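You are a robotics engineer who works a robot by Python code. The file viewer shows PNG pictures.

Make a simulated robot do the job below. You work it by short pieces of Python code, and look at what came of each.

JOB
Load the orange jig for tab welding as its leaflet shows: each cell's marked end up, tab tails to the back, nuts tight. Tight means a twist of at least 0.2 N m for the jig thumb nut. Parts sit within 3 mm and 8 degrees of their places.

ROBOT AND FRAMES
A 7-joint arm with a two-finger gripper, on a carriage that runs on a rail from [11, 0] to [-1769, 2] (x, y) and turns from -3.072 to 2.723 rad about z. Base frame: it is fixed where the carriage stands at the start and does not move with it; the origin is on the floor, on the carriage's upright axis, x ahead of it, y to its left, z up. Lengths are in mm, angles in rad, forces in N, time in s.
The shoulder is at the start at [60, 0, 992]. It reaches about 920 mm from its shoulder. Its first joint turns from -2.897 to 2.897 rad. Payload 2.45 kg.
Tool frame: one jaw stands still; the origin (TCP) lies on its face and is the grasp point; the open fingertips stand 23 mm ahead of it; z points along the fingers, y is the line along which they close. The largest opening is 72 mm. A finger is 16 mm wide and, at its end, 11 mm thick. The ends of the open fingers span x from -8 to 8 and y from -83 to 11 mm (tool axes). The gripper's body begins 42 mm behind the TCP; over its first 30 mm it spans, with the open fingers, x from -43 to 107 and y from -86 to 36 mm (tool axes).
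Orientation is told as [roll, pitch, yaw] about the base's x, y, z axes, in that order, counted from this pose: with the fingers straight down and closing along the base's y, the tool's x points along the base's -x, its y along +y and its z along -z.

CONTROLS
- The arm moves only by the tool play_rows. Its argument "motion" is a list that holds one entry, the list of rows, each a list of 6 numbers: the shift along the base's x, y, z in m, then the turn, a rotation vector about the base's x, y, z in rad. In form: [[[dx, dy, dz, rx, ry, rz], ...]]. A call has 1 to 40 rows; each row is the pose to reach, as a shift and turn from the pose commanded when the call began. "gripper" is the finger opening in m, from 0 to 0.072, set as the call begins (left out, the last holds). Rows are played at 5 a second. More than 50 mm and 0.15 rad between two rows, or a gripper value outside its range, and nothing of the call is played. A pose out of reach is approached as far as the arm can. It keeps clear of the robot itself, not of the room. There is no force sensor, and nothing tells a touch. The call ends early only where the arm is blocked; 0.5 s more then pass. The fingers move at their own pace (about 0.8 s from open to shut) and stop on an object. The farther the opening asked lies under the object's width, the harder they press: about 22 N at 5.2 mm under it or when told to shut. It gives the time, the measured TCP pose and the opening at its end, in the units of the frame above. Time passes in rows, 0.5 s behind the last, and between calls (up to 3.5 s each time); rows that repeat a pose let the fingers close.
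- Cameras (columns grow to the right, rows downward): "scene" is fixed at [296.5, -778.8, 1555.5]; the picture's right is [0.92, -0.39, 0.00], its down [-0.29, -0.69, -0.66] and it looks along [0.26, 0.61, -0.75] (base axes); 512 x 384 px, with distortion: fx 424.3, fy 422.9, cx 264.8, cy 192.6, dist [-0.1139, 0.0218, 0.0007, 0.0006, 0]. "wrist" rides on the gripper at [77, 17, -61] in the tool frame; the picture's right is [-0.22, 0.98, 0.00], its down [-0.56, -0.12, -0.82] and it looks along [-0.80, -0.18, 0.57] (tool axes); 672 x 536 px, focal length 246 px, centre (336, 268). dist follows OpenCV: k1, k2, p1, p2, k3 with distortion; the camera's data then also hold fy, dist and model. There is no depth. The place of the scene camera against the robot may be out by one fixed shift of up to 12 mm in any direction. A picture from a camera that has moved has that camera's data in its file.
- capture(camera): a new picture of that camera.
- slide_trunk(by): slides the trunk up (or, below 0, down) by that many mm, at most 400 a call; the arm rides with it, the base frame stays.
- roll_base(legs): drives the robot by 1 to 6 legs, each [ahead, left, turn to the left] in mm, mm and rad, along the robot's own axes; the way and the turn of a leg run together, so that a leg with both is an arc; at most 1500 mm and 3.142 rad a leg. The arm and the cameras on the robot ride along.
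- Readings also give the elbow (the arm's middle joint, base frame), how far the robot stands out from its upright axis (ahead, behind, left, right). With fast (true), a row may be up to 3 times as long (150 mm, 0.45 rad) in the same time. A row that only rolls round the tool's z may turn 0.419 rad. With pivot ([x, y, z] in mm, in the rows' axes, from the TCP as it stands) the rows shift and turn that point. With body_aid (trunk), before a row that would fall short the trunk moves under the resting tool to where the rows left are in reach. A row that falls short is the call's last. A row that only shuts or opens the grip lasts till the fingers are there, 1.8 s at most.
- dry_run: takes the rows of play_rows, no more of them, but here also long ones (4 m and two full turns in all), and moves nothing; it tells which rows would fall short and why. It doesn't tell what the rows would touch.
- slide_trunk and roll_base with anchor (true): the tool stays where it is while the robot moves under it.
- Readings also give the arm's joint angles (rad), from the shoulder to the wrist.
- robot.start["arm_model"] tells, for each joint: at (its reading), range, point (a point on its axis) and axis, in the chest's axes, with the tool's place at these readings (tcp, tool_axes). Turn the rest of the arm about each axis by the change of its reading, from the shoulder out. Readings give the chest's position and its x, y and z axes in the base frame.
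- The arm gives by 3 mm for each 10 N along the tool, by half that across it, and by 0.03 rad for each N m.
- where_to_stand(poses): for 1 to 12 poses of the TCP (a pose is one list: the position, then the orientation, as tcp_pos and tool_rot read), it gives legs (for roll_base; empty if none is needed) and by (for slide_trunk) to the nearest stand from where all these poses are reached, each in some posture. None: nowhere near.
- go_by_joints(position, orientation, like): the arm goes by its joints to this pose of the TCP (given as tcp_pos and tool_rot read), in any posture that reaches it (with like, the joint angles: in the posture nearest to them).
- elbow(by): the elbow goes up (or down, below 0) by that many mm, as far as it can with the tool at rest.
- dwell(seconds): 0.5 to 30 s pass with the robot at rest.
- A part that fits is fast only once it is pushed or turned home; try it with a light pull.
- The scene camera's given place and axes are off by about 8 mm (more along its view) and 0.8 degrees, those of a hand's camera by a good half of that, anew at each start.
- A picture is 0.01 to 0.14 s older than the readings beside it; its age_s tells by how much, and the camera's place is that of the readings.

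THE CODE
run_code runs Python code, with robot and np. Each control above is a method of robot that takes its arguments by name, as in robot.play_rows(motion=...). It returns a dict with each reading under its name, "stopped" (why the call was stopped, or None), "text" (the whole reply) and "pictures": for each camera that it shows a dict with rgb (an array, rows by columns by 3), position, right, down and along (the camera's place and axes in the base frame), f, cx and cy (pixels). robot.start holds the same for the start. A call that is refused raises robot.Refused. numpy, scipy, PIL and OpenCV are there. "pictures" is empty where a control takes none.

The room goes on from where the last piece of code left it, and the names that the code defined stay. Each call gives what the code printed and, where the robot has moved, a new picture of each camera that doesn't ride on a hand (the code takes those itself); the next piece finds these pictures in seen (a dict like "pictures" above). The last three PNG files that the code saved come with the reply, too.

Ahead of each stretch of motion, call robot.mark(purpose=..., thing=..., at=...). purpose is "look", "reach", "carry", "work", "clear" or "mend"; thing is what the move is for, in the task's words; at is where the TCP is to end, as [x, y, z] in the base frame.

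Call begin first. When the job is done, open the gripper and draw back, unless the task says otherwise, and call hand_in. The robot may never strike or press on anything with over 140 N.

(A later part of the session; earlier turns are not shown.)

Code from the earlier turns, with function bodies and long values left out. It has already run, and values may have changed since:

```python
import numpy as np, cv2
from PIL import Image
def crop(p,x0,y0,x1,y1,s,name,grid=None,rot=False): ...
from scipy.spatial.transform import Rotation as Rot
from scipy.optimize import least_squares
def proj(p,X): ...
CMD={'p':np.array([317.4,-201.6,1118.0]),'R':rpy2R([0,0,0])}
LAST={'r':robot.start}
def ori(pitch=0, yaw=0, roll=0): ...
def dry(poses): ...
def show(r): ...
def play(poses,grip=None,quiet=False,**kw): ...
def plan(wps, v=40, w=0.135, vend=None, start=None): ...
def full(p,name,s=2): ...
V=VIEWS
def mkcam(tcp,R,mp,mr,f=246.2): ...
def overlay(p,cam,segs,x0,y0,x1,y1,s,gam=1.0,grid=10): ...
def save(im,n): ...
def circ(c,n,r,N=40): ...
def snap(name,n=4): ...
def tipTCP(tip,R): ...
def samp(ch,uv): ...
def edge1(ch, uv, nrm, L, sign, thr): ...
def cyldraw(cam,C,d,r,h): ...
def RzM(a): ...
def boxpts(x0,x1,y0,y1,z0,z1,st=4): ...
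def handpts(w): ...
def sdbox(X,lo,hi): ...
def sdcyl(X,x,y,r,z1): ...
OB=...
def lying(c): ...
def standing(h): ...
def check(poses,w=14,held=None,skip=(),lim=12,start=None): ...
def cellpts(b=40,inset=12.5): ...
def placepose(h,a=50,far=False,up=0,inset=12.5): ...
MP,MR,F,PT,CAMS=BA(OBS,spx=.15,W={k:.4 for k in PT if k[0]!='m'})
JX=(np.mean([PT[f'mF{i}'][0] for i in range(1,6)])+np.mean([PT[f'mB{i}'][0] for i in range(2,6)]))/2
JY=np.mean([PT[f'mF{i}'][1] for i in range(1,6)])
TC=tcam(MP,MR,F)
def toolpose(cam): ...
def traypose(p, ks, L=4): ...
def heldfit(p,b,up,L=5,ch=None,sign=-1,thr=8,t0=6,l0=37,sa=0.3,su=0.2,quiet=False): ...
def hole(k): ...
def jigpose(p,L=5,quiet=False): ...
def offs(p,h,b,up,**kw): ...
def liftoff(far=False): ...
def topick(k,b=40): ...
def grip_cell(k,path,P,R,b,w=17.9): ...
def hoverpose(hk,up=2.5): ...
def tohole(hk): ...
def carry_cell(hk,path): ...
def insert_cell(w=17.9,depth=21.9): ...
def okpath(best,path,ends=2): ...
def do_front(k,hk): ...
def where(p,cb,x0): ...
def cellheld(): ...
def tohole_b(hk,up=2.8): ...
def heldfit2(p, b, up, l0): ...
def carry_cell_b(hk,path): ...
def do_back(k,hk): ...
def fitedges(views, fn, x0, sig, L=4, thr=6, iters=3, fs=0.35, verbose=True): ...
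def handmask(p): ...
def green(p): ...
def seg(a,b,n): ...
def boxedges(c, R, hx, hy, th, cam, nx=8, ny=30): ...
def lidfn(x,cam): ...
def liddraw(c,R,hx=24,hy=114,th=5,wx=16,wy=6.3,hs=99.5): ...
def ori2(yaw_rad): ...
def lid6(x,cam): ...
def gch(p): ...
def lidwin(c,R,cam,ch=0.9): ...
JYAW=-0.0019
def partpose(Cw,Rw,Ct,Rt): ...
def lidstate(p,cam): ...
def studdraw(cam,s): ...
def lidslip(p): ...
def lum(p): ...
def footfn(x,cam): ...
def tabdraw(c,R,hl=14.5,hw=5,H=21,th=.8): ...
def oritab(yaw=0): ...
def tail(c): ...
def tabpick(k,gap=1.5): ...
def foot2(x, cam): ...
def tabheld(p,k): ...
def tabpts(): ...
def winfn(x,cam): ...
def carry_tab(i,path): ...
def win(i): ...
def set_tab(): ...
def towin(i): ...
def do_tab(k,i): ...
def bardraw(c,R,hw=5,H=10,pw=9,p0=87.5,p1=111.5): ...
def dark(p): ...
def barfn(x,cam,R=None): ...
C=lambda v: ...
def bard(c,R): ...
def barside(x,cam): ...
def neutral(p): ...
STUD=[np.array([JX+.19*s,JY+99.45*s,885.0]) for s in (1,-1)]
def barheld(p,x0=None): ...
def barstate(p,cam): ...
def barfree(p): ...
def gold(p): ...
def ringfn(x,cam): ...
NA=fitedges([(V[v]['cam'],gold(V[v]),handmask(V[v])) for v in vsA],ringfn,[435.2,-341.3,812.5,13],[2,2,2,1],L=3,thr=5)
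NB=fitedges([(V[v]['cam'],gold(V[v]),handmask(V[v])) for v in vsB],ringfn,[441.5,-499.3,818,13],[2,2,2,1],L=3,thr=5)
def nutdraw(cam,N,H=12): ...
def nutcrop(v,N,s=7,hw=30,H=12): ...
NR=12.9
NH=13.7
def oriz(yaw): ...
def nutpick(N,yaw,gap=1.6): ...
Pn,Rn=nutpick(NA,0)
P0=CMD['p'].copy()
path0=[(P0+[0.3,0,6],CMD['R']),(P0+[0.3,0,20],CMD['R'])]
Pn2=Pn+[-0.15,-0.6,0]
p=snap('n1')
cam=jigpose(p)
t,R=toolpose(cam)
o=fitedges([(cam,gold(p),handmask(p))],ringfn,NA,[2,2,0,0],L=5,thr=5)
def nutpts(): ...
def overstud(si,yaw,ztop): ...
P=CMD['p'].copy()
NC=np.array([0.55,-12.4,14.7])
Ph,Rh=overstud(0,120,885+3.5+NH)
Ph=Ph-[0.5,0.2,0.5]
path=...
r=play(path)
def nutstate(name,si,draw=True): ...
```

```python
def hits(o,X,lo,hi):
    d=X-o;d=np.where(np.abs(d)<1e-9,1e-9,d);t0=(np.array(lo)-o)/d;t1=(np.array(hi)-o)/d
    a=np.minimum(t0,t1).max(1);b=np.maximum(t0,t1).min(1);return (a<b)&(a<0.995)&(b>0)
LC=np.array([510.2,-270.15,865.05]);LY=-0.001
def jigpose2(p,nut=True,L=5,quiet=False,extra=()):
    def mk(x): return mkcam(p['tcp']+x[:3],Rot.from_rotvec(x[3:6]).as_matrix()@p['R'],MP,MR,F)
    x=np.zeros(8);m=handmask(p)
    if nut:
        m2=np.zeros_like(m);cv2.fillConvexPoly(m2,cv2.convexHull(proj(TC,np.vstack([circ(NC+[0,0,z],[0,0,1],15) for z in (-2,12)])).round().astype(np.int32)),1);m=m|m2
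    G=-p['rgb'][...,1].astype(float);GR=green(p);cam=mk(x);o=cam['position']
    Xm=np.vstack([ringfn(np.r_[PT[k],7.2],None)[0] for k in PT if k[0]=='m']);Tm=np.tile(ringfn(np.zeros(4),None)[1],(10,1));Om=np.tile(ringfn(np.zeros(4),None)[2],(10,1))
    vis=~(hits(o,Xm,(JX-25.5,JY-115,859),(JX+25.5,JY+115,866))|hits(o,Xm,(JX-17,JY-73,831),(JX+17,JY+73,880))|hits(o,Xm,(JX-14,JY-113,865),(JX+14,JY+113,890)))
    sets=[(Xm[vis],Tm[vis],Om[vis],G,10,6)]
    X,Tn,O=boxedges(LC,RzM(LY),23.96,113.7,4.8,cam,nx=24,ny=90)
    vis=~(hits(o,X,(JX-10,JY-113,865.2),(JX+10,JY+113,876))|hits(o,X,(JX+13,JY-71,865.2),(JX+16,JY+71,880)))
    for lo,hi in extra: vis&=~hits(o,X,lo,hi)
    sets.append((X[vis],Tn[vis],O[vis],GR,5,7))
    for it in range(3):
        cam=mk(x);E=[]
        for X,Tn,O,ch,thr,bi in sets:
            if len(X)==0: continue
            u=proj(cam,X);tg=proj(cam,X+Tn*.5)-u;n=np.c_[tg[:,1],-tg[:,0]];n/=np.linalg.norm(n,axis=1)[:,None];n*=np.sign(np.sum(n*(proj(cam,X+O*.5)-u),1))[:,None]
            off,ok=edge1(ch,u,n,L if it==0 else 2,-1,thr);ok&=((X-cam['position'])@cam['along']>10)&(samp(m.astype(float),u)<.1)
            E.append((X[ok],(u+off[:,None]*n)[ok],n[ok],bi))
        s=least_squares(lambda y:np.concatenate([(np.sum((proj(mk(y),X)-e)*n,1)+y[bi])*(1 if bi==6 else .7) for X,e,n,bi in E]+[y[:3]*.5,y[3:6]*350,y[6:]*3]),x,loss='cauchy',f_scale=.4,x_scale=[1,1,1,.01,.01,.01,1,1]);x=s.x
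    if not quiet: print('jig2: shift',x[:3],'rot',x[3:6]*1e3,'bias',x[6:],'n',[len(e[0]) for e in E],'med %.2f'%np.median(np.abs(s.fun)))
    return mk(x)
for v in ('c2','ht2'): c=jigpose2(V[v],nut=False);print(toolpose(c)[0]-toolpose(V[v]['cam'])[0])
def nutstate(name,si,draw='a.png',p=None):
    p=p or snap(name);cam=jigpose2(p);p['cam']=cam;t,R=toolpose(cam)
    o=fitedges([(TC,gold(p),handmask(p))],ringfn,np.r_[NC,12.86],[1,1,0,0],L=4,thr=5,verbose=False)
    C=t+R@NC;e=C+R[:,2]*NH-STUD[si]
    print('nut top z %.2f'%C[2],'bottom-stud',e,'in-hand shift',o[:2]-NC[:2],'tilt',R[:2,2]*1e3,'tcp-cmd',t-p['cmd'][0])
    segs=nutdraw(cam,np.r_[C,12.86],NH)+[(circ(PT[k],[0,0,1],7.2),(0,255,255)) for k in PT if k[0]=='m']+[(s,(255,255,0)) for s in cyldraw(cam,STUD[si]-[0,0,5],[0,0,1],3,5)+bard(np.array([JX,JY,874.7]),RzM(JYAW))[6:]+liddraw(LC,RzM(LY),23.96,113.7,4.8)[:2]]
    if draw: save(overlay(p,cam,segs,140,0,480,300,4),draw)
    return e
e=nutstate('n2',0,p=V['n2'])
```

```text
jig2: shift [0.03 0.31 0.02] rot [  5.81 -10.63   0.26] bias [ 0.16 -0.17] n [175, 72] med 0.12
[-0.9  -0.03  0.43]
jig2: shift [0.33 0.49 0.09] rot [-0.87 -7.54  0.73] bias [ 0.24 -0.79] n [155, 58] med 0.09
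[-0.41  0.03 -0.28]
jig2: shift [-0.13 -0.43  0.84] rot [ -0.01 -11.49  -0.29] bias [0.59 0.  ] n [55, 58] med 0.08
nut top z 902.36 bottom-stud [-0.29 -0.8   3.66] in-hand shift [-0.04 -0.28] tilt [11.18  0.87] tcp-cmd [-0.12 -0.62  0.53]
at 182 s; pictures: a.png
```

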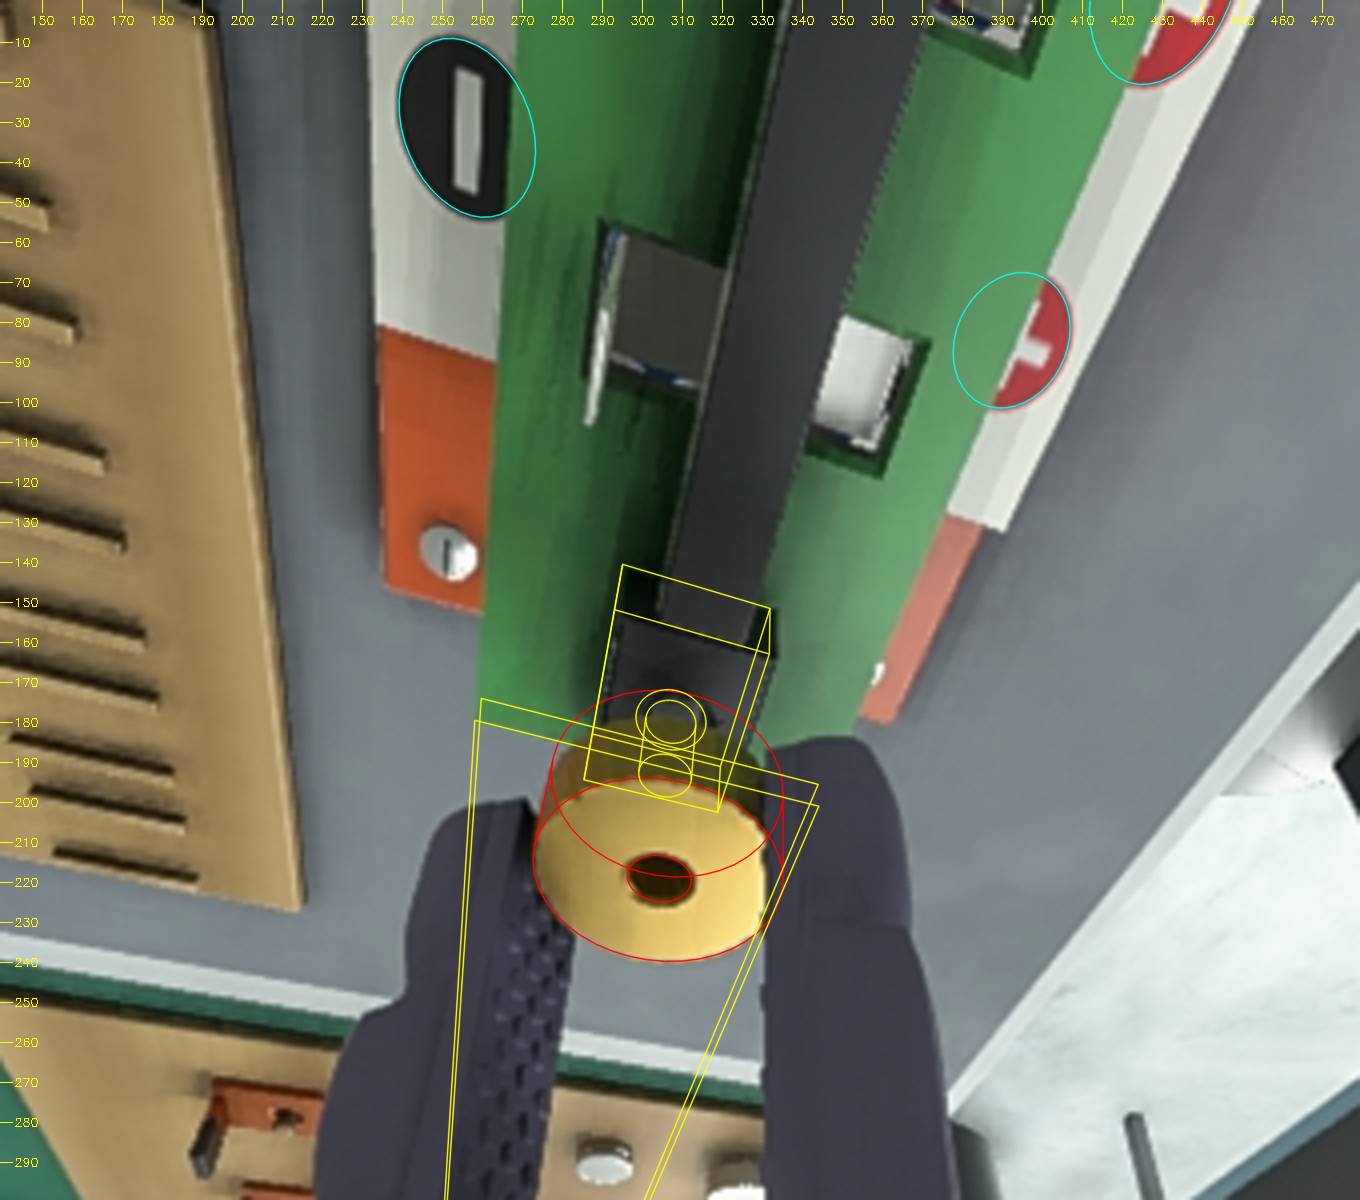

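```python
P1=CMD['p']+[0,0.85,0];R1=CMD['R']
r=play([(P1-[0,0,z],R1) for z in (1.5,3.5,5.5,7)])
e=nutstate('n3',0)
```

```text
t 183.1 tcp [ 499.4 -175.8  909.5] err [0.55 0.3  0.1 ] rerr(mrad) [1.73 1.   0.6 ] grip 24.4 q [ 1.03  0.74  0.93  1.93 -1.05  1.03 -2.06] stopped None
jig2: shift [-0.14 -0.71  0.22] rot [ -0.03 -11.62  -0.83] bias [0.69 0.  ] n [52, 55] med 0.08
nut top z 895.35 bottom-stud [-0.08  0.18 -3.35] in-hand shift [-0.07 -0.19] tilt [10.86  0.95] tcp-cmd [ 0.1  -0.48  0.52]
at 183 s; pictures: scene, a.png
```

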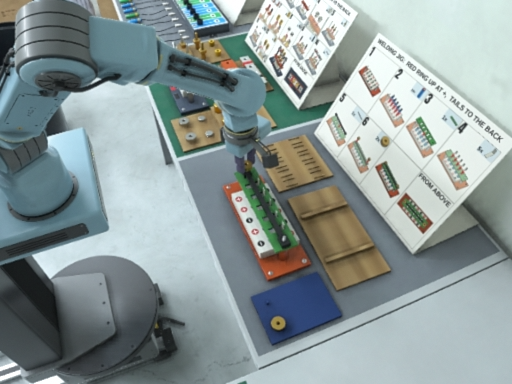

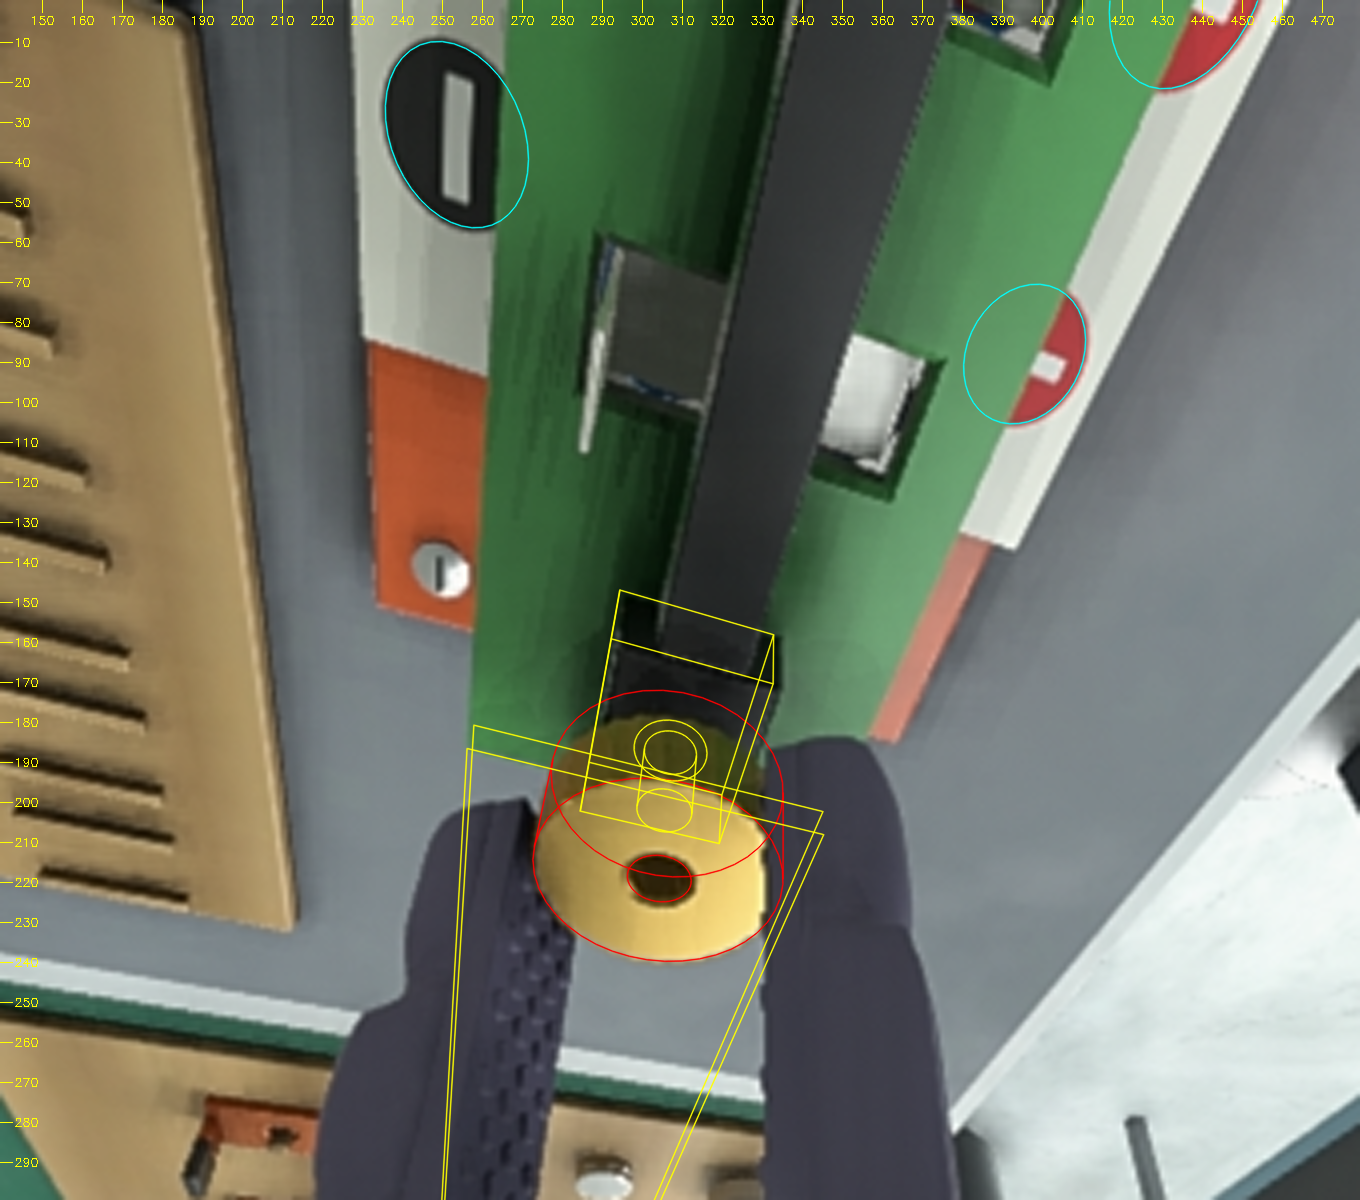

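```python
P1=CMD['p'].copy()
r=play([(P1-[0,0,z],R1) for z in (2,4)])
e=nutstate('n4',0)
```

```text
t 183.7 tcp [ 498.1 -176.4  908.1] err [-0.75 -0.3   2.7 ] rerr(mrad) [ 0.   0.  -1.4] grip 24.2 q [ 1.02  0.74  0.93  1.93 -1.05  1.02 -2.05] stopped None
jig2: shift [ 0.   -0.32  0.91] rot [  0.03 -12.09  -0.92] bias [ 0.68 -0.01] n [49, 54] med 0.07
nut top z 892.94 bottom-stud [-0.38  0.14 -5.76] in-hand shift [-0.3  -0.13] tilt [11.75 -0.04] tcp-cmd [-0.22 -0.49  2.11]
at 184 s; pictures: scene, a.png
```

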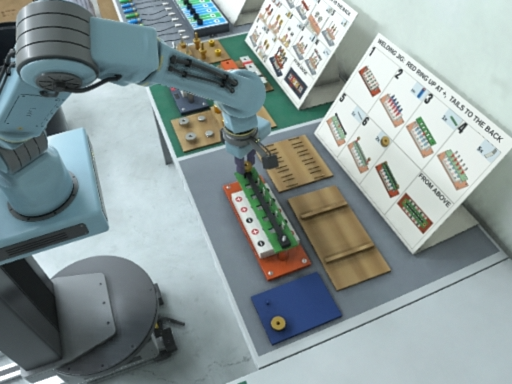

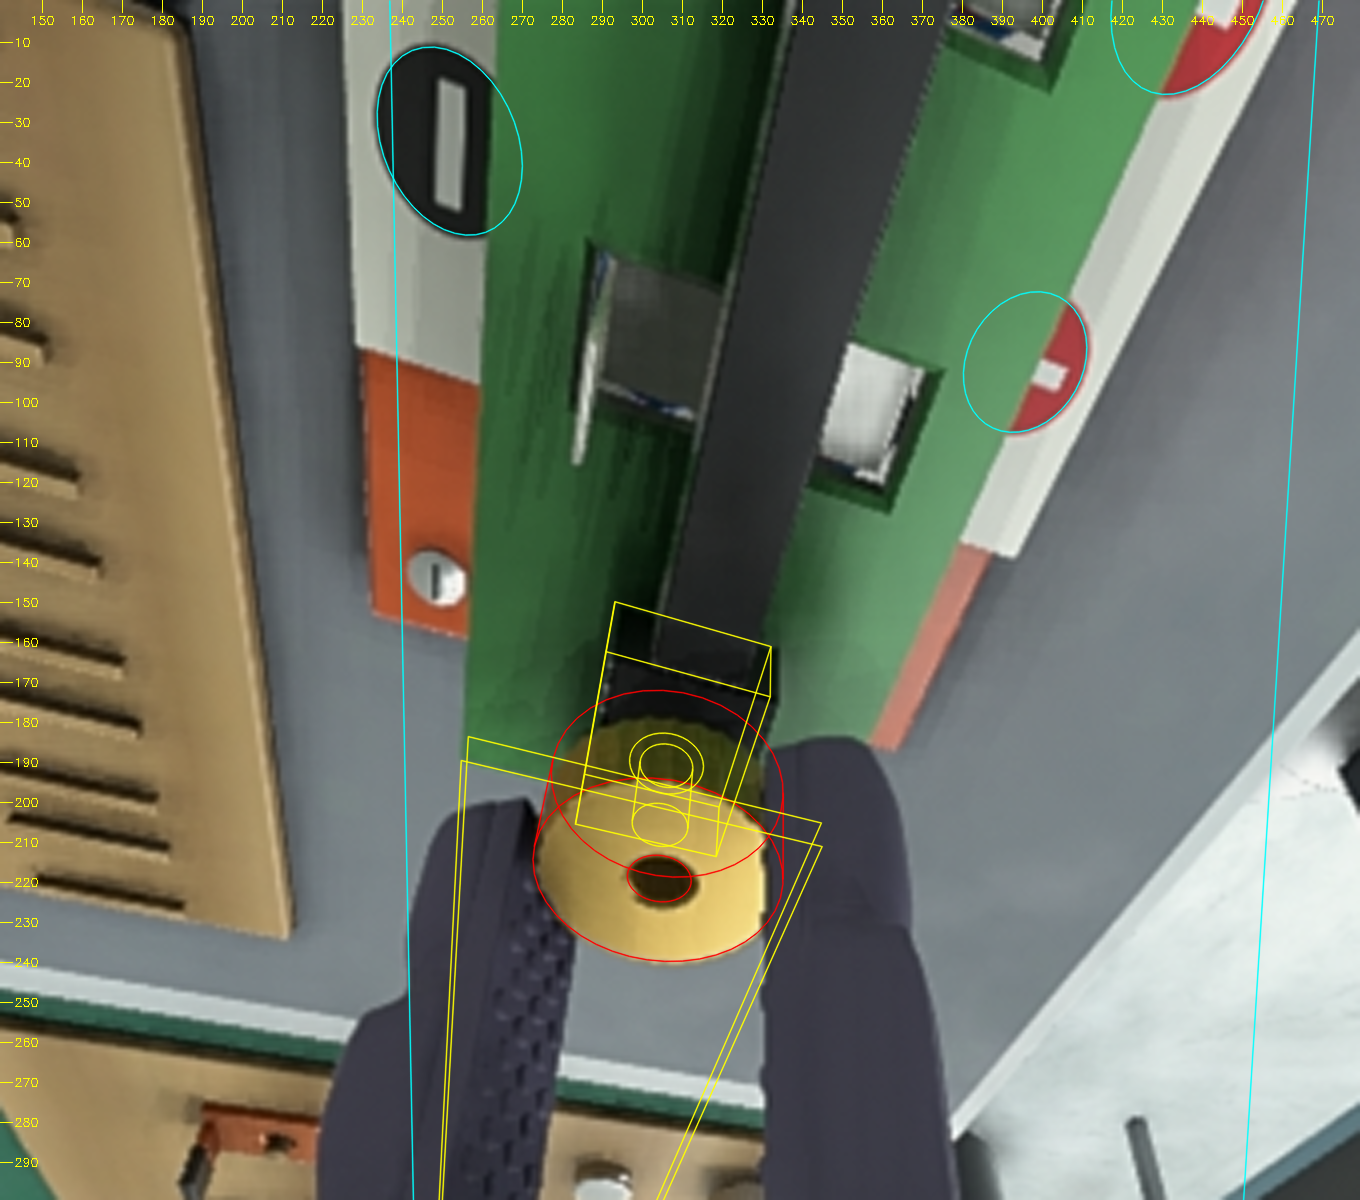

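```python
def turn(ang,dz,grip=None,step=0.40,shift=(0,0),lead=0):
    # ang>0: clockwise seen from above, about the nut's axis
    R=CMD['R'];pv=R@np.r_[NC[:2],0]
    n=max(1,int(np.ceil(abs(ang)/step+1)))
    wt=np.ones(n)
    if n>=3: wt[0]=.5;wt[-1]=.5
    s=np.cumsum(wt)/wt.sum()
    rows=[[shift[0]*u/1e3,shift[1]*u/1e3,dz*u/1e3,*(R[:,2]*ang*u)] for u in s]
    a=dict(motion=[rows],pivot=[float(v) for v in pv])
    if grip is not None: a['gripper']=grip/1000
    out=robot.play_rows(**a)
    Rr=Rot.from_rotvec(R[:,2]*ang).as_matrix()
    CMD['p']=CMD['p']+pv-Rr@pv+[shift[0],shift[1],dz];CMD['R']=Rr@R;LAST['r']=out
    show(out)
    if out['stopped']: print(out['text'])
    return out
robot.mark(purpose='work',thing='thumb nut',at=list(CMD['p']-[0,0,4]))
try:
    r=turn(4.8,-0.5)
    e=nutstate('n5',0)
except robot.Refused as ex: print('refused',ex)
```

```text
refused row 1 steps farther than a row can; nothing moved
at 184 s; pictures: scene
```

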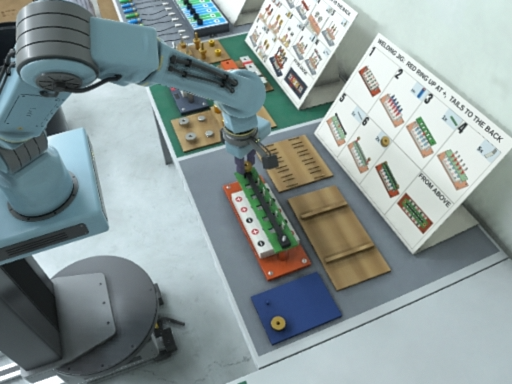

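```python
def turn(ang,dz,grip=None,step=0.147,shift=(0,0),fast=False):
    R=CMD['R'];pv=R@np.r_[NC[:2],0]
    n=max(1,int(np.ceil(abs(ang)/step+1)))
    wt=np.ones(n)
    if n>=3: wt[0]=.5;wt[-1]=.5
    s=np.cumsum(wt)/wt.sum()
    rows=[[shift[0]*u/1e3,shift[1]*u/1e3,dz*u/1e3,*Rot.from_rotvec(np.array([0,0,-1.])*ang*u).as_rotvec()] for u in s]
    a=dict(motion=[rows],pivot=[float(v) for v in pv])
    if fast: a['fast']=True
    if grip is not None: a['gripper']=grip/1000
    out=robot.play_rows(**a)
    Rr=Rot.from_rotvec(np.array([0,0,-1.])*ang).as_matrix()
    CMD['p']=CMD['p']+pv-Rr@pv+[shift[0],shift[1],dz];CMD['R']=Rr@R;LAST['r']=out
    show(out)
    if out['stopped']: print(out['text'])
    return out
r=turn(4.7,-0.5)
e=nutstate('n5',0)
```

```text
t 190.6 tcp [ 516.  -180.6  906.3] err [0.27 0.72 1.4 ] rerr(mrad) [-0.34  4.46  5.6 ] grip 24.2 q [ 0.28  0.58 -0.14  1.87 -0.1   0.82  1.91] stopped None
jig2: shift [-0.19  0.16  1.12] rot [  5.33 -18.83   1.64] bias [ 0.22 -0.29] n [240, 177] med 0.15
nut top z 892.03 bottom-stud [-0.41  0.96 -6.67] in-hand shift [-0.3  -0.38] tilt [15.89  4.91] tcp-cmd [-0.32  0.19  1.87]
at 191 s; pictures: scene, a.png
```

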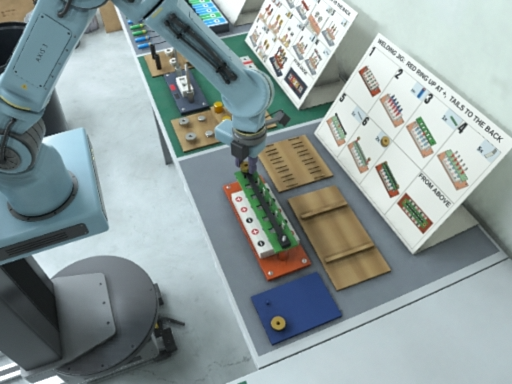

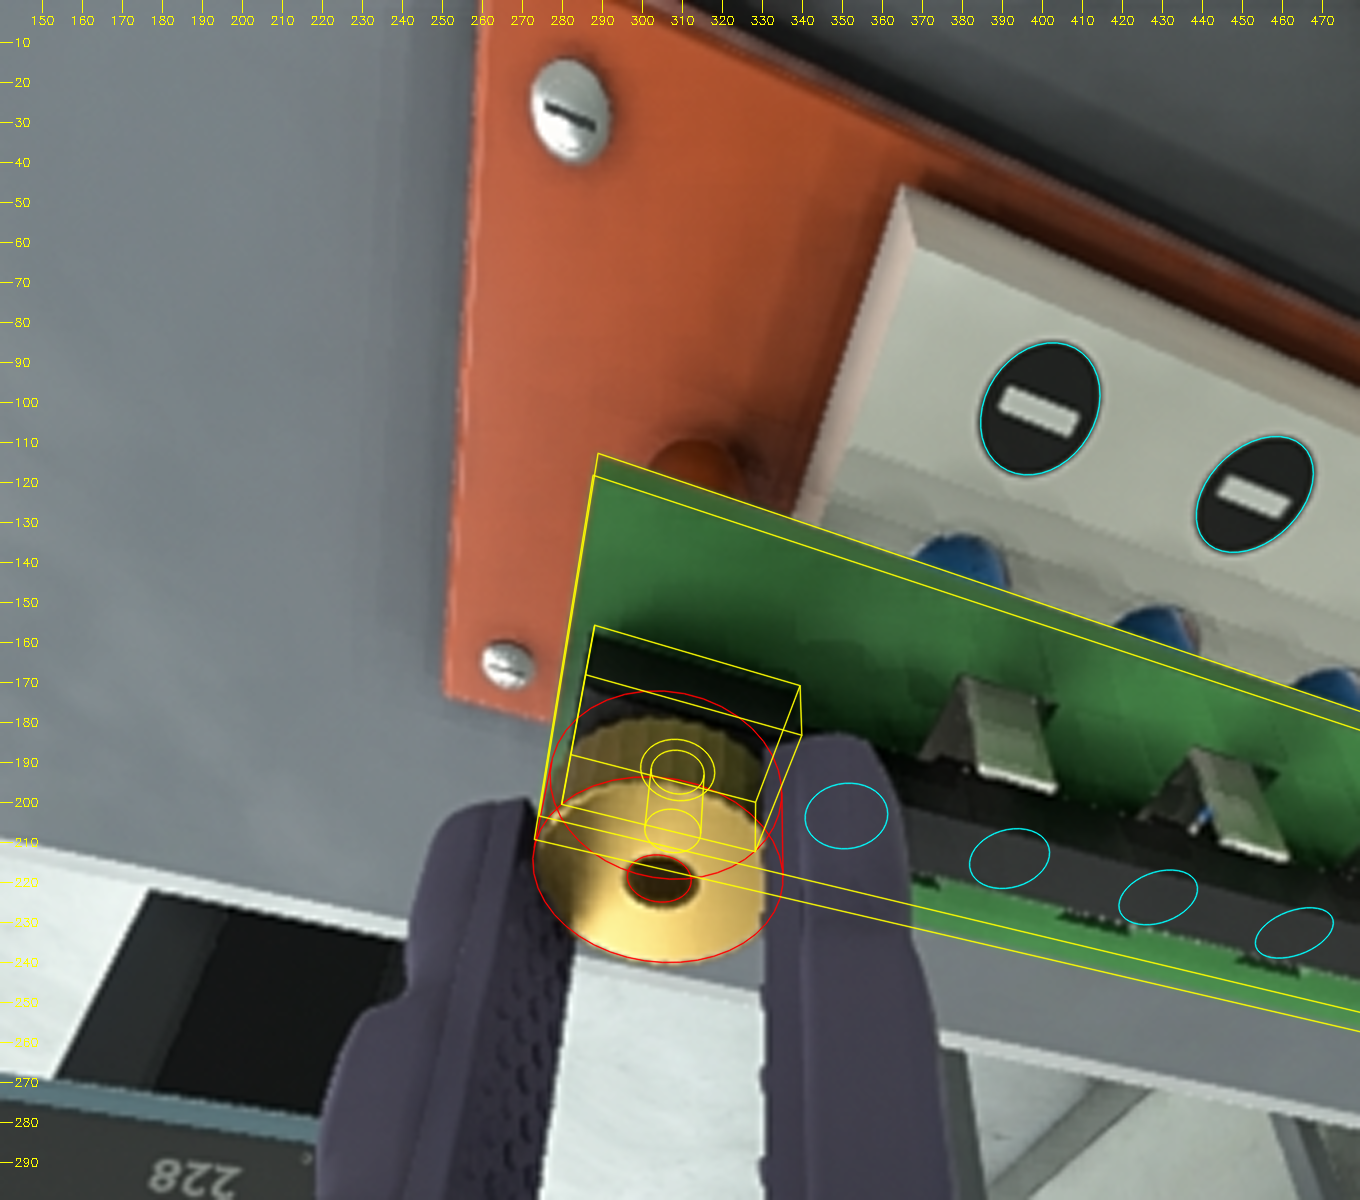

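```python
import inspect
robot.mark(purpose="work", thing="jig thumb nut (first stud)", at=[float(v) for v in CMD['p']])
o=turn(0.95,-0.15)
print(o['text'])
nutstate('nA_s1b',0)
print({k:(v if not hasattr(v,'shape') else v.shape) for k,v in list(OB.items())[:60]}.keys())
save(Image.fromarray(V['nA_s1b']['rgb']) if False else full(V['nA_s1b']),'b.png') if False else None
```

```text
t 192.4 tcp [ 504.4 -181.   906.9] err [0.02 0.51 2.15] rerr(mrad) [ 1.83 -0.8   2.42] grip 24.2 q [ 0.1   0.59 -0.4   1.91  0.12  0.83  2.64] stopped None
t: 192.4
tcp_pos: [504.4, -181.0, 906.9]
tool_rot: [-0.002, 0.0, 2.73]
grip_width: 24.2
joint angles: [0.096, 0.588, -0.398, 1.908, 0.122, 0.827, 2.644]
elbow: [313.0, -40.1, 1309.7]
joints allow a turn about the tool's z of: [2.269, -6.283]
trunk travel left (down, up): [-475.0, 115.0]
robot x, y, heading: [1.5, -1.8, 0.0]
stands out: [596.0, 1979.0, 219.0, 255.0]
chest position: [-0.4, 0.4, 992.2]
chest axes: [[1.0, 0.0001, 0.0002], [-0.0001, 1.0, -0.0002], [-0.0002, 0.0002, 1.0]]
jig2: shift [-0.15 -0.19  1.19] rot [  0.24 -15.55   1.01] bias [ 0.71 -0.01] n [39, 80] med 0.05
nut top z 892.03 bottom-stud [-0.13  0.46 -6.67] in-hand shift [-0.53 -0.1 ] tilt [16.11  1.3 ] tcp-cmd [-0.07 -0.24  1.87]
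dict_keys(['table', 'tray', 'base', 'block', 'stud1', 'stud2', 'leaflet', 'sF1', 'sF2', 'sF3', 'sF4', 'sF5', 'sB5', 'sB4', 'sB3', 'sB2', 'sB1', 'lid', 'blue', 'nutB', 'tail1', 'tail2', 'tail3', 'tail4', 'tail5', 'bar'])
at 192 s; pictures: scene, a.png
```

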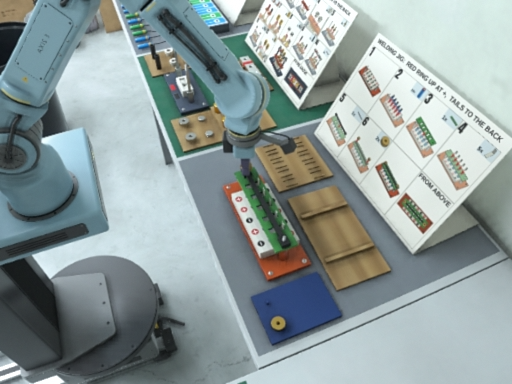

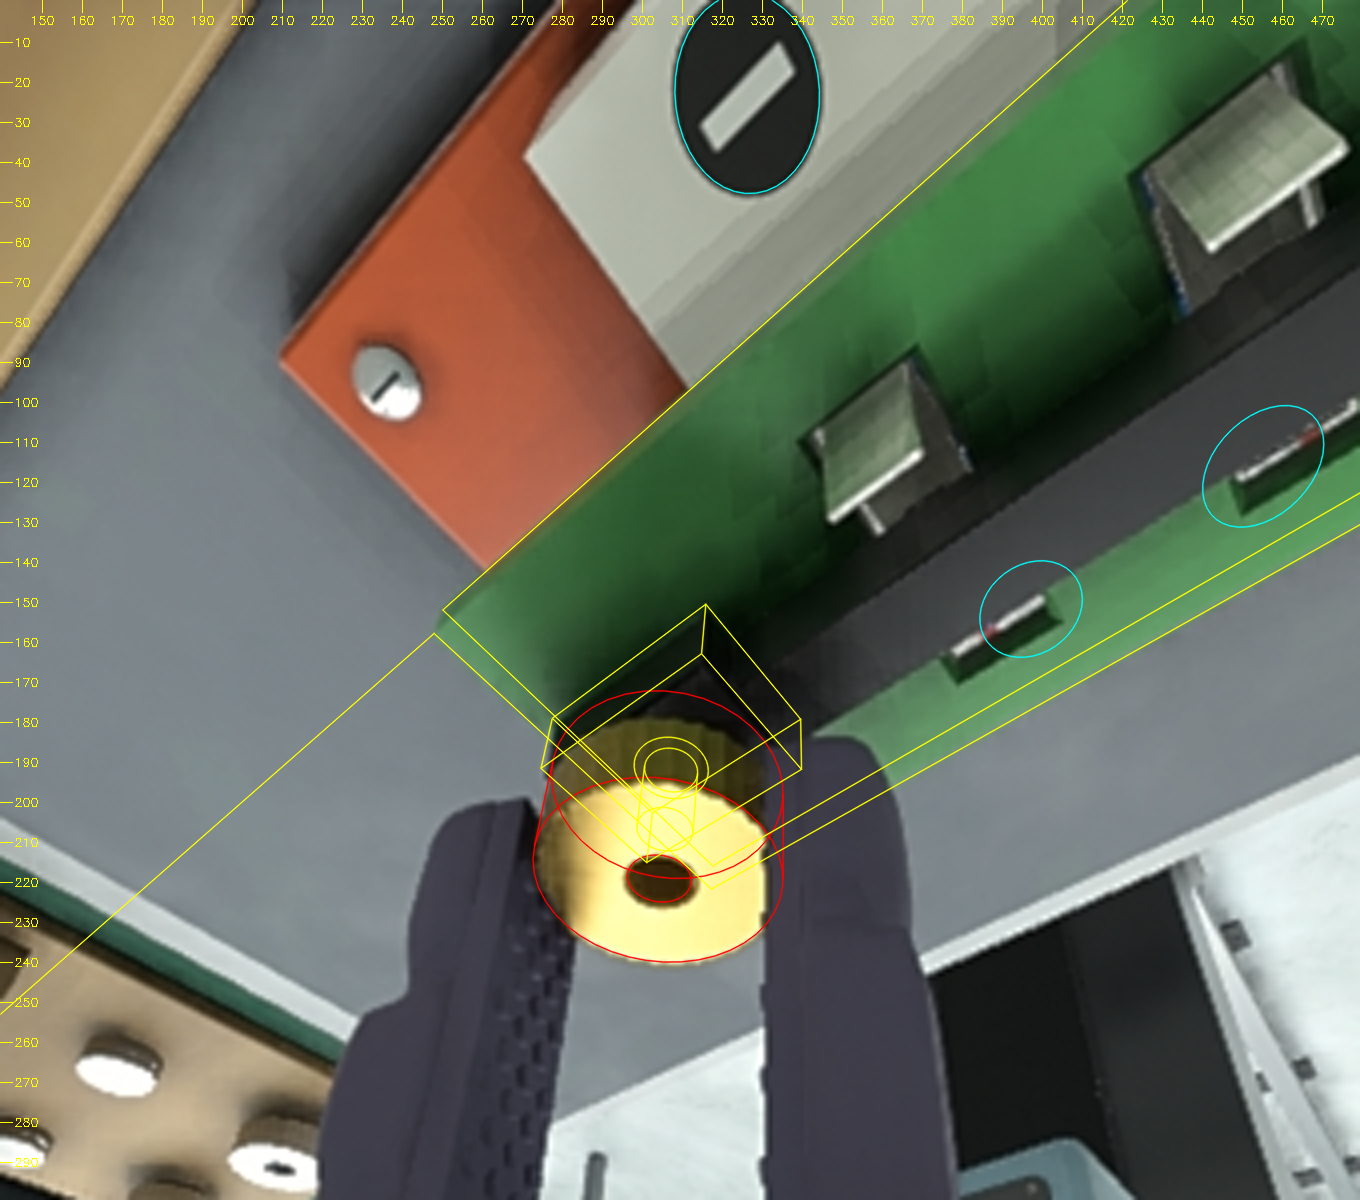

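```python
SCR={}
def npose(yaw,z,ny,nx=0.):
    R=oriz(yaw);p=np.r_[SCR['C'],0]-R@np.array([nx,ny,0]);p[2]=z;return p,R
def ease(n):
    wt=np.ones(n);k=min(3,n//3)
    for i in range(k): wt[i]=wt[-1-i]=(i+1)/(k+1)
    return np.cumsum(wt)/wt.sum()
def windback(y1,z1,ny1=-13.2,run=True,w=0.28):
    y0=SCR['yaw'];z0=CMD['p'][2];R=CMD['R'];l=R.T@(np.r_[SCR['C'],z0]-CMD['p'])
    n=int(np.ceil(np.radians(abs(y1-y0))/w))+3
    ps=[(CMD['p'].copy(),R),npose(y0,z1,-15.2,l[0]*.3)]
    u=ease(n)
    for i,s in enumerate(u):
        ny=-16.4 if i<n-2 else (-15.0 if i==n-2 else ny1)
        ps.append(npose(y0+(y1-y0)*s,z1,ny))
    if not run: return ps
    o=play(ps,grip=33,fast=True);SCR['yaw']=y1;return o
def screw(y1,close=True,w=0.19,pitch=1.0,run=True,ny=-12.4):
    y0=SCR['yaw'];z0=CMD['p'][2];R=CMD['R']
    a=np.radians(abs(y1-y0));n=int(np.ceil(a/w))+(3 if a>1.2 else 1)
    ps=[(CMD['p'].copy(),R),npose(y0,z0,ny)] if close else []
    for s in ease(n): ps.append(npose(y0+(y1-y0)*s,z0-pitch*a*s/2/np.pi,ny))
    assert len(ps)<=40,len(ps)
    if not run: return ps
    o=play(ps,grip=0 if close else None,**({'fast':True} if w>0.147 else {}));SCR['yaw']=y1;return o
SCR['C']=(CMD['p']+CMD['R']@NC)[:2];print(SCR['C'],CMD['p'])
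SCR['yaw']=120-np.degrees(4.7+0.95)
print(np.abs(oriz(SCR['yaw'])-CMD['R']).max())
ps=windback(150,906.0,run=False);print(len(ps));dry(ps)
print(check(ps,33) if True else '')
print(OB['tail1'],OB['tail5'])
```

```text
[ 509.87 -170.38] [ 504.38 -181.51  904.75]
3.3306690738754696e-16
28
would fall short: row 16, 17, 18 (row 16: joint 6, 7 at its end (1 is at the shoulder); short by 1.0 mm and 0.716 rad; another posture of the arm reaches the last pose; with body_aid the robot looks for a place from which the rows are in reach)
rows 28 near: {'moving/tail1': (6.5, 18), 'fixed/bar': (6.8, 1), 'fixed/tail1': (6.9, 6), 'moving/bar': (8.0, 14), 'fixed/stud1': (8.4, 1)}
{('fixed', 'stud1'): (8.4, 1), ('fixed', 'bar'): (6.8, 1), ('moving', 'bar'): (8.0, 14), ('fixed', 'tail1'): (6.9, 6), ('moving', 'tail1'): (6.5, 18)}
<function tail.<locals>.<lambda> at 0x7f23c7907880> <function tail.<locals>.<lambda> at 0x7f23c7b2e660>
at 192 s; pictures: scene
```

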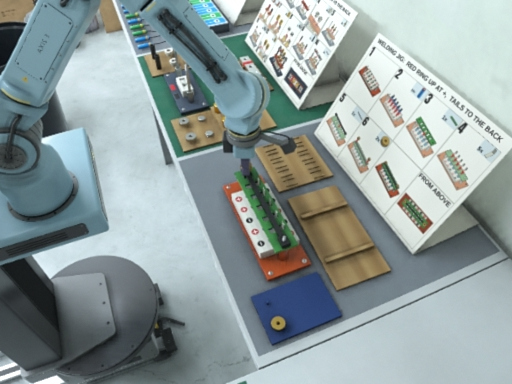

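```python
def zrows(ps):
    rows=[];prev=0.
    for p,R in ps:
        D=R@CMD['R'].T;a=np.arctan2(D[1,0],D[0,0])
        a+=2*np.pi*np.round((prev-a)/2/np.pi);prev=a
        rows.append([*[float(v) for v in (p-CMD['p'])/1e3],0.,0.,float(a)])
    return rows
rows=zrows(ps);print(np.round([r[5] for r in rows],2))
print(robot.dry_run(motion=[rows])['text'])
```

```text
[0.   0.   0.07 0.2  0.4  0.67 0.94 1.21 1.48 1.74 2.01 2.28 2.55 2.82 3.09 3.36 3.62 3.89 4.16 4.43 4.7  4.97 5.23 5.5  5.77 5.97 6.11 6.17]
every row is in reach
at 192 s; pictures: scene
```

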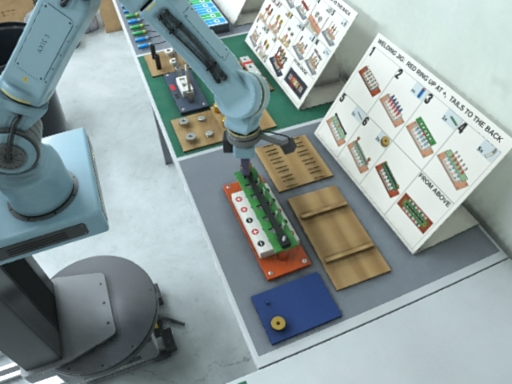

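```python
def playz(ps,grip=None,**kw):
    a=dict(motion=[zrows(ps)],**kw)
    if grip is not None: a['gripper']=grip/1000
    out=robot.play_rows(**a)
    CMD['p']=np.array(ps[-1][0],float);CMD['R']=ps[-1][1];LAST['r']=out
    show(out)
    if out['stopped']: print('STOPPED',out['text'])
    return out
def windback(y1,z1,ny1=-13.4,run=True,w=0.28):
    y0=SCR['yaw'];z0=CMD['p'][2];R=CMD['R'];l=R.T@(np.r_[SCR['C'],z0]-CMD['p'])
    n=int(np.ceil(np.radians(abs(y1-y0))/w))+3
    ps=[(CMD['p'].copy(),R),npose(y0,z1,-15.2,l[0]*.3)]
    for i,s in enumerate(ease(n)):
        ny=-16.4 if i<n-2 else (-15.0 if i==n-2 else ny1)
        ps.append(npose(y0+(y1-y0)*s,z1,ny))
    if not run: return ps
    o=playz(ps,grip=33,fast=True);SCR['yaw']=y1;return o
def screw(y1,close=True,w=0.19,pitch=1.0,run=True,ny=-12.4):
    y0=SCR['yaw'];z0=CMD['p'][2];R=CMD['R']
    a=np.radians(abs(y1-y0));n=int(np.ceil(a/w))+(3 if a>1.2 else 1)
    ps=[(CMD['p'].copy(),R),npose(y0,z0,ny)] if close else []
    for s in ease(n): ps.append(npose(y0+(y1-y0)*s,z0-pitch*a*s/2/np.pi,ny))
    assert len(ps)<=40,len(ps)
    if not run: return ps
    o=playz(ps,grip=0 if close else None,**({'fast':True} if w>0.147 else {}));SCR['yaw']=y1;return o
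def freenut(name,si,z0,draw='a.png'):
    p=snap(name);cam=jigpose2(p);p['cam']=cam;t,R=toolpose(cam)
    N0=np.r_[STUD[si][:2],z0,12.86]
    o=fitedges([(cam,gold(p),handmask(p))],ringfn,N0,[2,2,0,0],L=6,thr=5,verbose=False)
    o2=fitedges([(cam,gold(p),handmask(p))],ringfn,np.r_[o[:3],12.86],[2,2,2,0],L=4,thr=5,verbose=False)
    print('nut(z fixed)',o,'nut(free z)',o2,'in tool',R.T@(o[:3]-t),'tcp',t,'tcp-cmd',t-p['cmd'][0])
    if draw: save(overlay(p,cam,nutdraw(cam,o,NH),140,60,480,300,3),draw)
    return o
robot.mark(purpose="work", thing="jig thumb nut (first stud)", at=[float(v) for v in npose(150,906,-13.4)[0]])
o=windback(150,906.0)
print(o['text'])
try: freenut('nA_r1',0,891.9)
except Exception as e:
    print('err',e);save(crop(V['nA_r1'],140,0,480,300,3),'a.png')
```

```text
t 198.7 tcp [ 502.4 -181.4  905.7] err [-0.77  0.58 -0.3 ] rerr(mrad) [-5.46 -1.46 -0.  ] grip 33.2 q [ 1.06  0.79  0.99  1.91 -1.14  1.08 -2.56] stopped None
t: 198.7
tcp_pos: [502.4, -181.4, 905.7]
tool_rot: [0.004, 0.004, 2.618]
grip_width: 33.2
joint angles: [1.065, 0.791, 0.995, 1.913, -1.138, 1.082, -2.555]
elbow: [234.4, -251.2, 1259.6]
joints allow a turn about the tool's z of: [6.283, -0.524]
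trunk travel left (down, up): [-475.0, 115.0]
robot x, y, heading: [1.5, -1.8, 0.0]
stands out: [589.0, 1979.0, 218.0, 330.0]
chest position: [0.8, 0.2, 991.4]
chest axes: [[1.0, 0.0, 0.0], [0.0, 1.0, 0.0001], [0.0, -0.0001, 1.0]]
jig2: shift [ 0.32 -0.68  0.65] rot [ -0.32 -15.49  -0.75] bias [ 0.72 -0.03] n [42, 75] med 0.07
nut(z fixed) [ 509.33 -170.39  891.9    12.86] nut(free z) [ 508.96 -169.64  891.     12.86] in tool [ -1.25 -13.71  14.66] tcp [ 503.28 -182.83  906.5 ] tcp-cmd [ 0.11 -0.85  0.5 ]
at 199 s; pictures: scene, a.png
```

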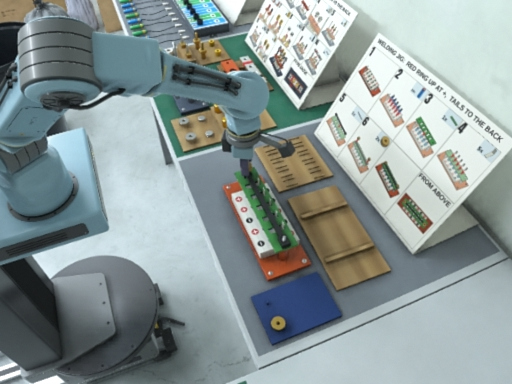

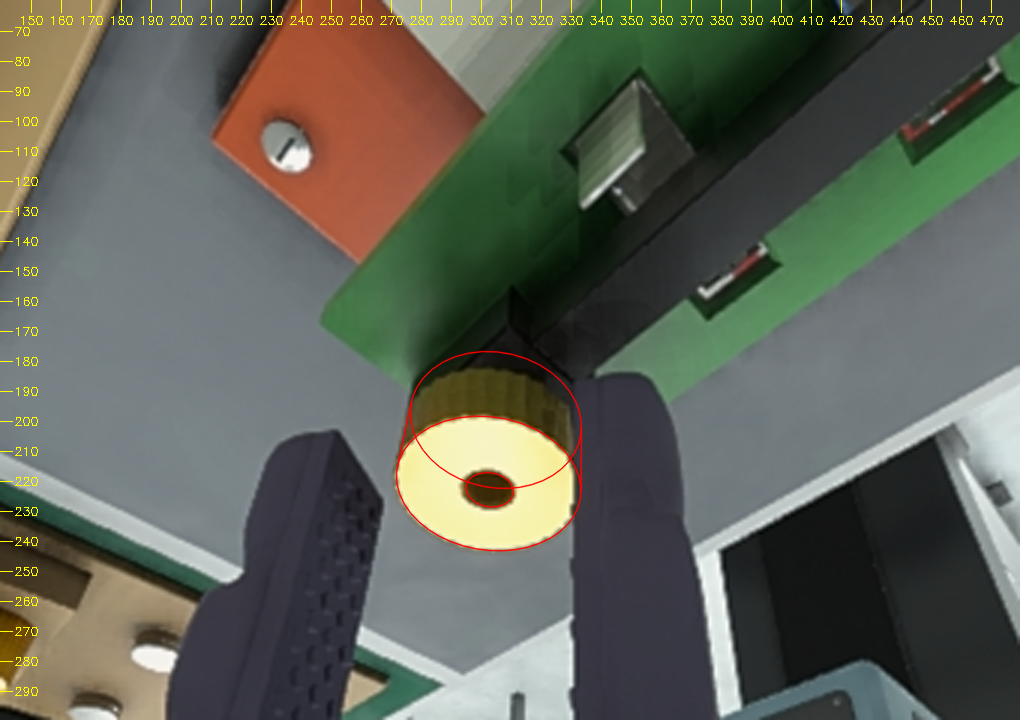

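```python
ps=screw(-210,run=False);print(len(ps));d=robot.dry_run(motion=[zrows(ps)]);print(d['text'])
if 'every row' in d['text']:
    robot.mark(purpose="work", thing="jig thumb nut (first stud)", at=[float(v) for v in ps[-1][0]])
    o=screw(-210);print(o['text'])
    nutstate('nA_s2',0)
```

```text
39
every row is in reach
t 207.3 tcp [ 504.2 -181.5  905.2] err [ 0.53 -0.39  0.2 ] rerr(mrad) [ 0.    0.   -1.99] grip 24.3 q [ 0.08  0.59 -0.42  1.91  0.15  0.83  2.73] stopped None
t: 207.3
tcp_pos: [504.2, -181.5, 905.2]
tool_rot: [0.0, 0.0, 2.616]
grip_width: 24.3
joint angles: [0.079, 0.592, -0.424, 1.911, 0.147, 0.827, 2.735]
elbow: [313.1, -33.7, 1310.1]
joints allow a turn about the tool's z of: [2.094, -6.283]
trunk travel left (down, up): [-475.0, 115.0]
robot x, y, heading: [1.5, -1.8, 0.0]
stands out: [589.0, 1979.0, 219.0, 263.0]
chest position: [0.9, 0.3, 991.1]
chest axes: [[1.0, 0.0, -0.0002], [0.0, 1.0, 0.0], [0.0002, 0.0, 1.0]]
jig2: shift [-0.01 -0.49  0.3 ] rot [ -0.   -16.4    0.05] bias [ 0.72 -0.02] n [41, 74] med 0.05
nut top z 890.76 bottom-stud [ 0.72 -0.37 -7.94] in-hand shift [-1.87 -0.34] tilt [16.96  0.36] tcp-cmd [ 0.24 -0.74  0.34]
at 207 s; pictures: scene, a.png
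```

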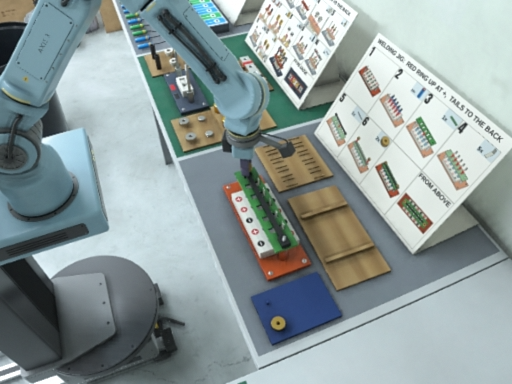

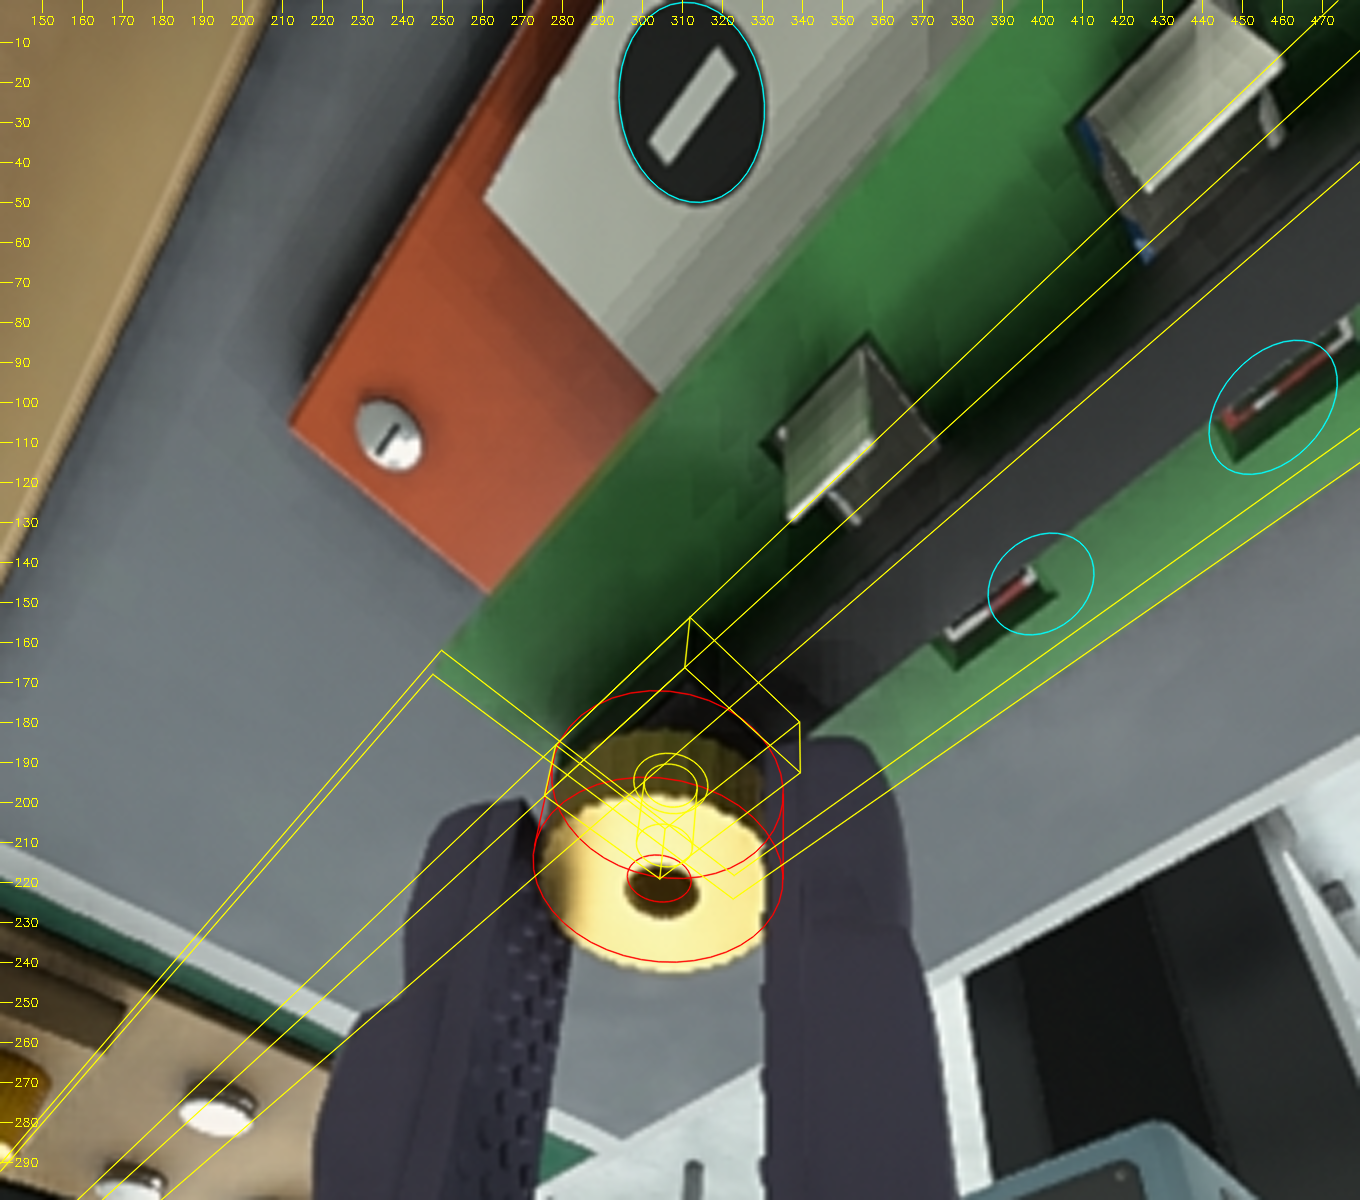

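```python
robot.mark(purpose="work", thing="jig thumb nut (first stud)", at=[float(v) for v in npose(-210,904.3,-12.4)[0]])
o=windback(150,905.3)
if not o['stopped']:
    freenut('nA_r2',0,890.8,draw='b.png')
    o=screw(-210)
    nutstate('nA_s3',0)
```

```text
t 213.5 tcp [ 503.7 -181.9  905.8] err [0.53 0.08 0.5 ] rerr(mrad) [-3.1   0.64 -1.  ] grip 32.4 q [ 1.07  0.8   1.01  1.91 -1.16  1.1  -2.55] stopped None
jig2: shift [-0.09 -0.33  0.27] rot [ -0.33 -15.84  -1.4 ] bias [ 0.73 -0.01] n [40, 73] med 0.05
nut(z fixed) [ 509.31 -170.29  890.8    12.86] nut(free z) [ 509.01 -169.71  890.13   12.86] in tool [ -1.03 -13.44  15.42] tcp [ 503.21 -182.4   906.15] tcp-cmd [ 0.04 -0.42  0.85]
t 221.9 tcp [ 502.9 -181.6  905.6] err [-0.77 -0.49  1.3 ] rerr(mrad) [-0.87  0.5  -0.99] grip 24.4 q [ 0.09  0.59 -0.4   1.91  0.13  0.82  2.75] stopped None
jig2: shift [ 0.21 -0.27  0.68] rot [ -0.06 -15.2   -0.11] bias [ 0.71 -0.03] n [40, 74] med 0.06
nut top z 890.46 bottom-stud [ 0.4  -0.18 -8.24] in-hand shift [-0.96  0.05] tilt [14.59 -0.65] tcp-cmd [ 0.   -0.53  0.76]
at 222 s; pictures: scene, b.png, a.png
```

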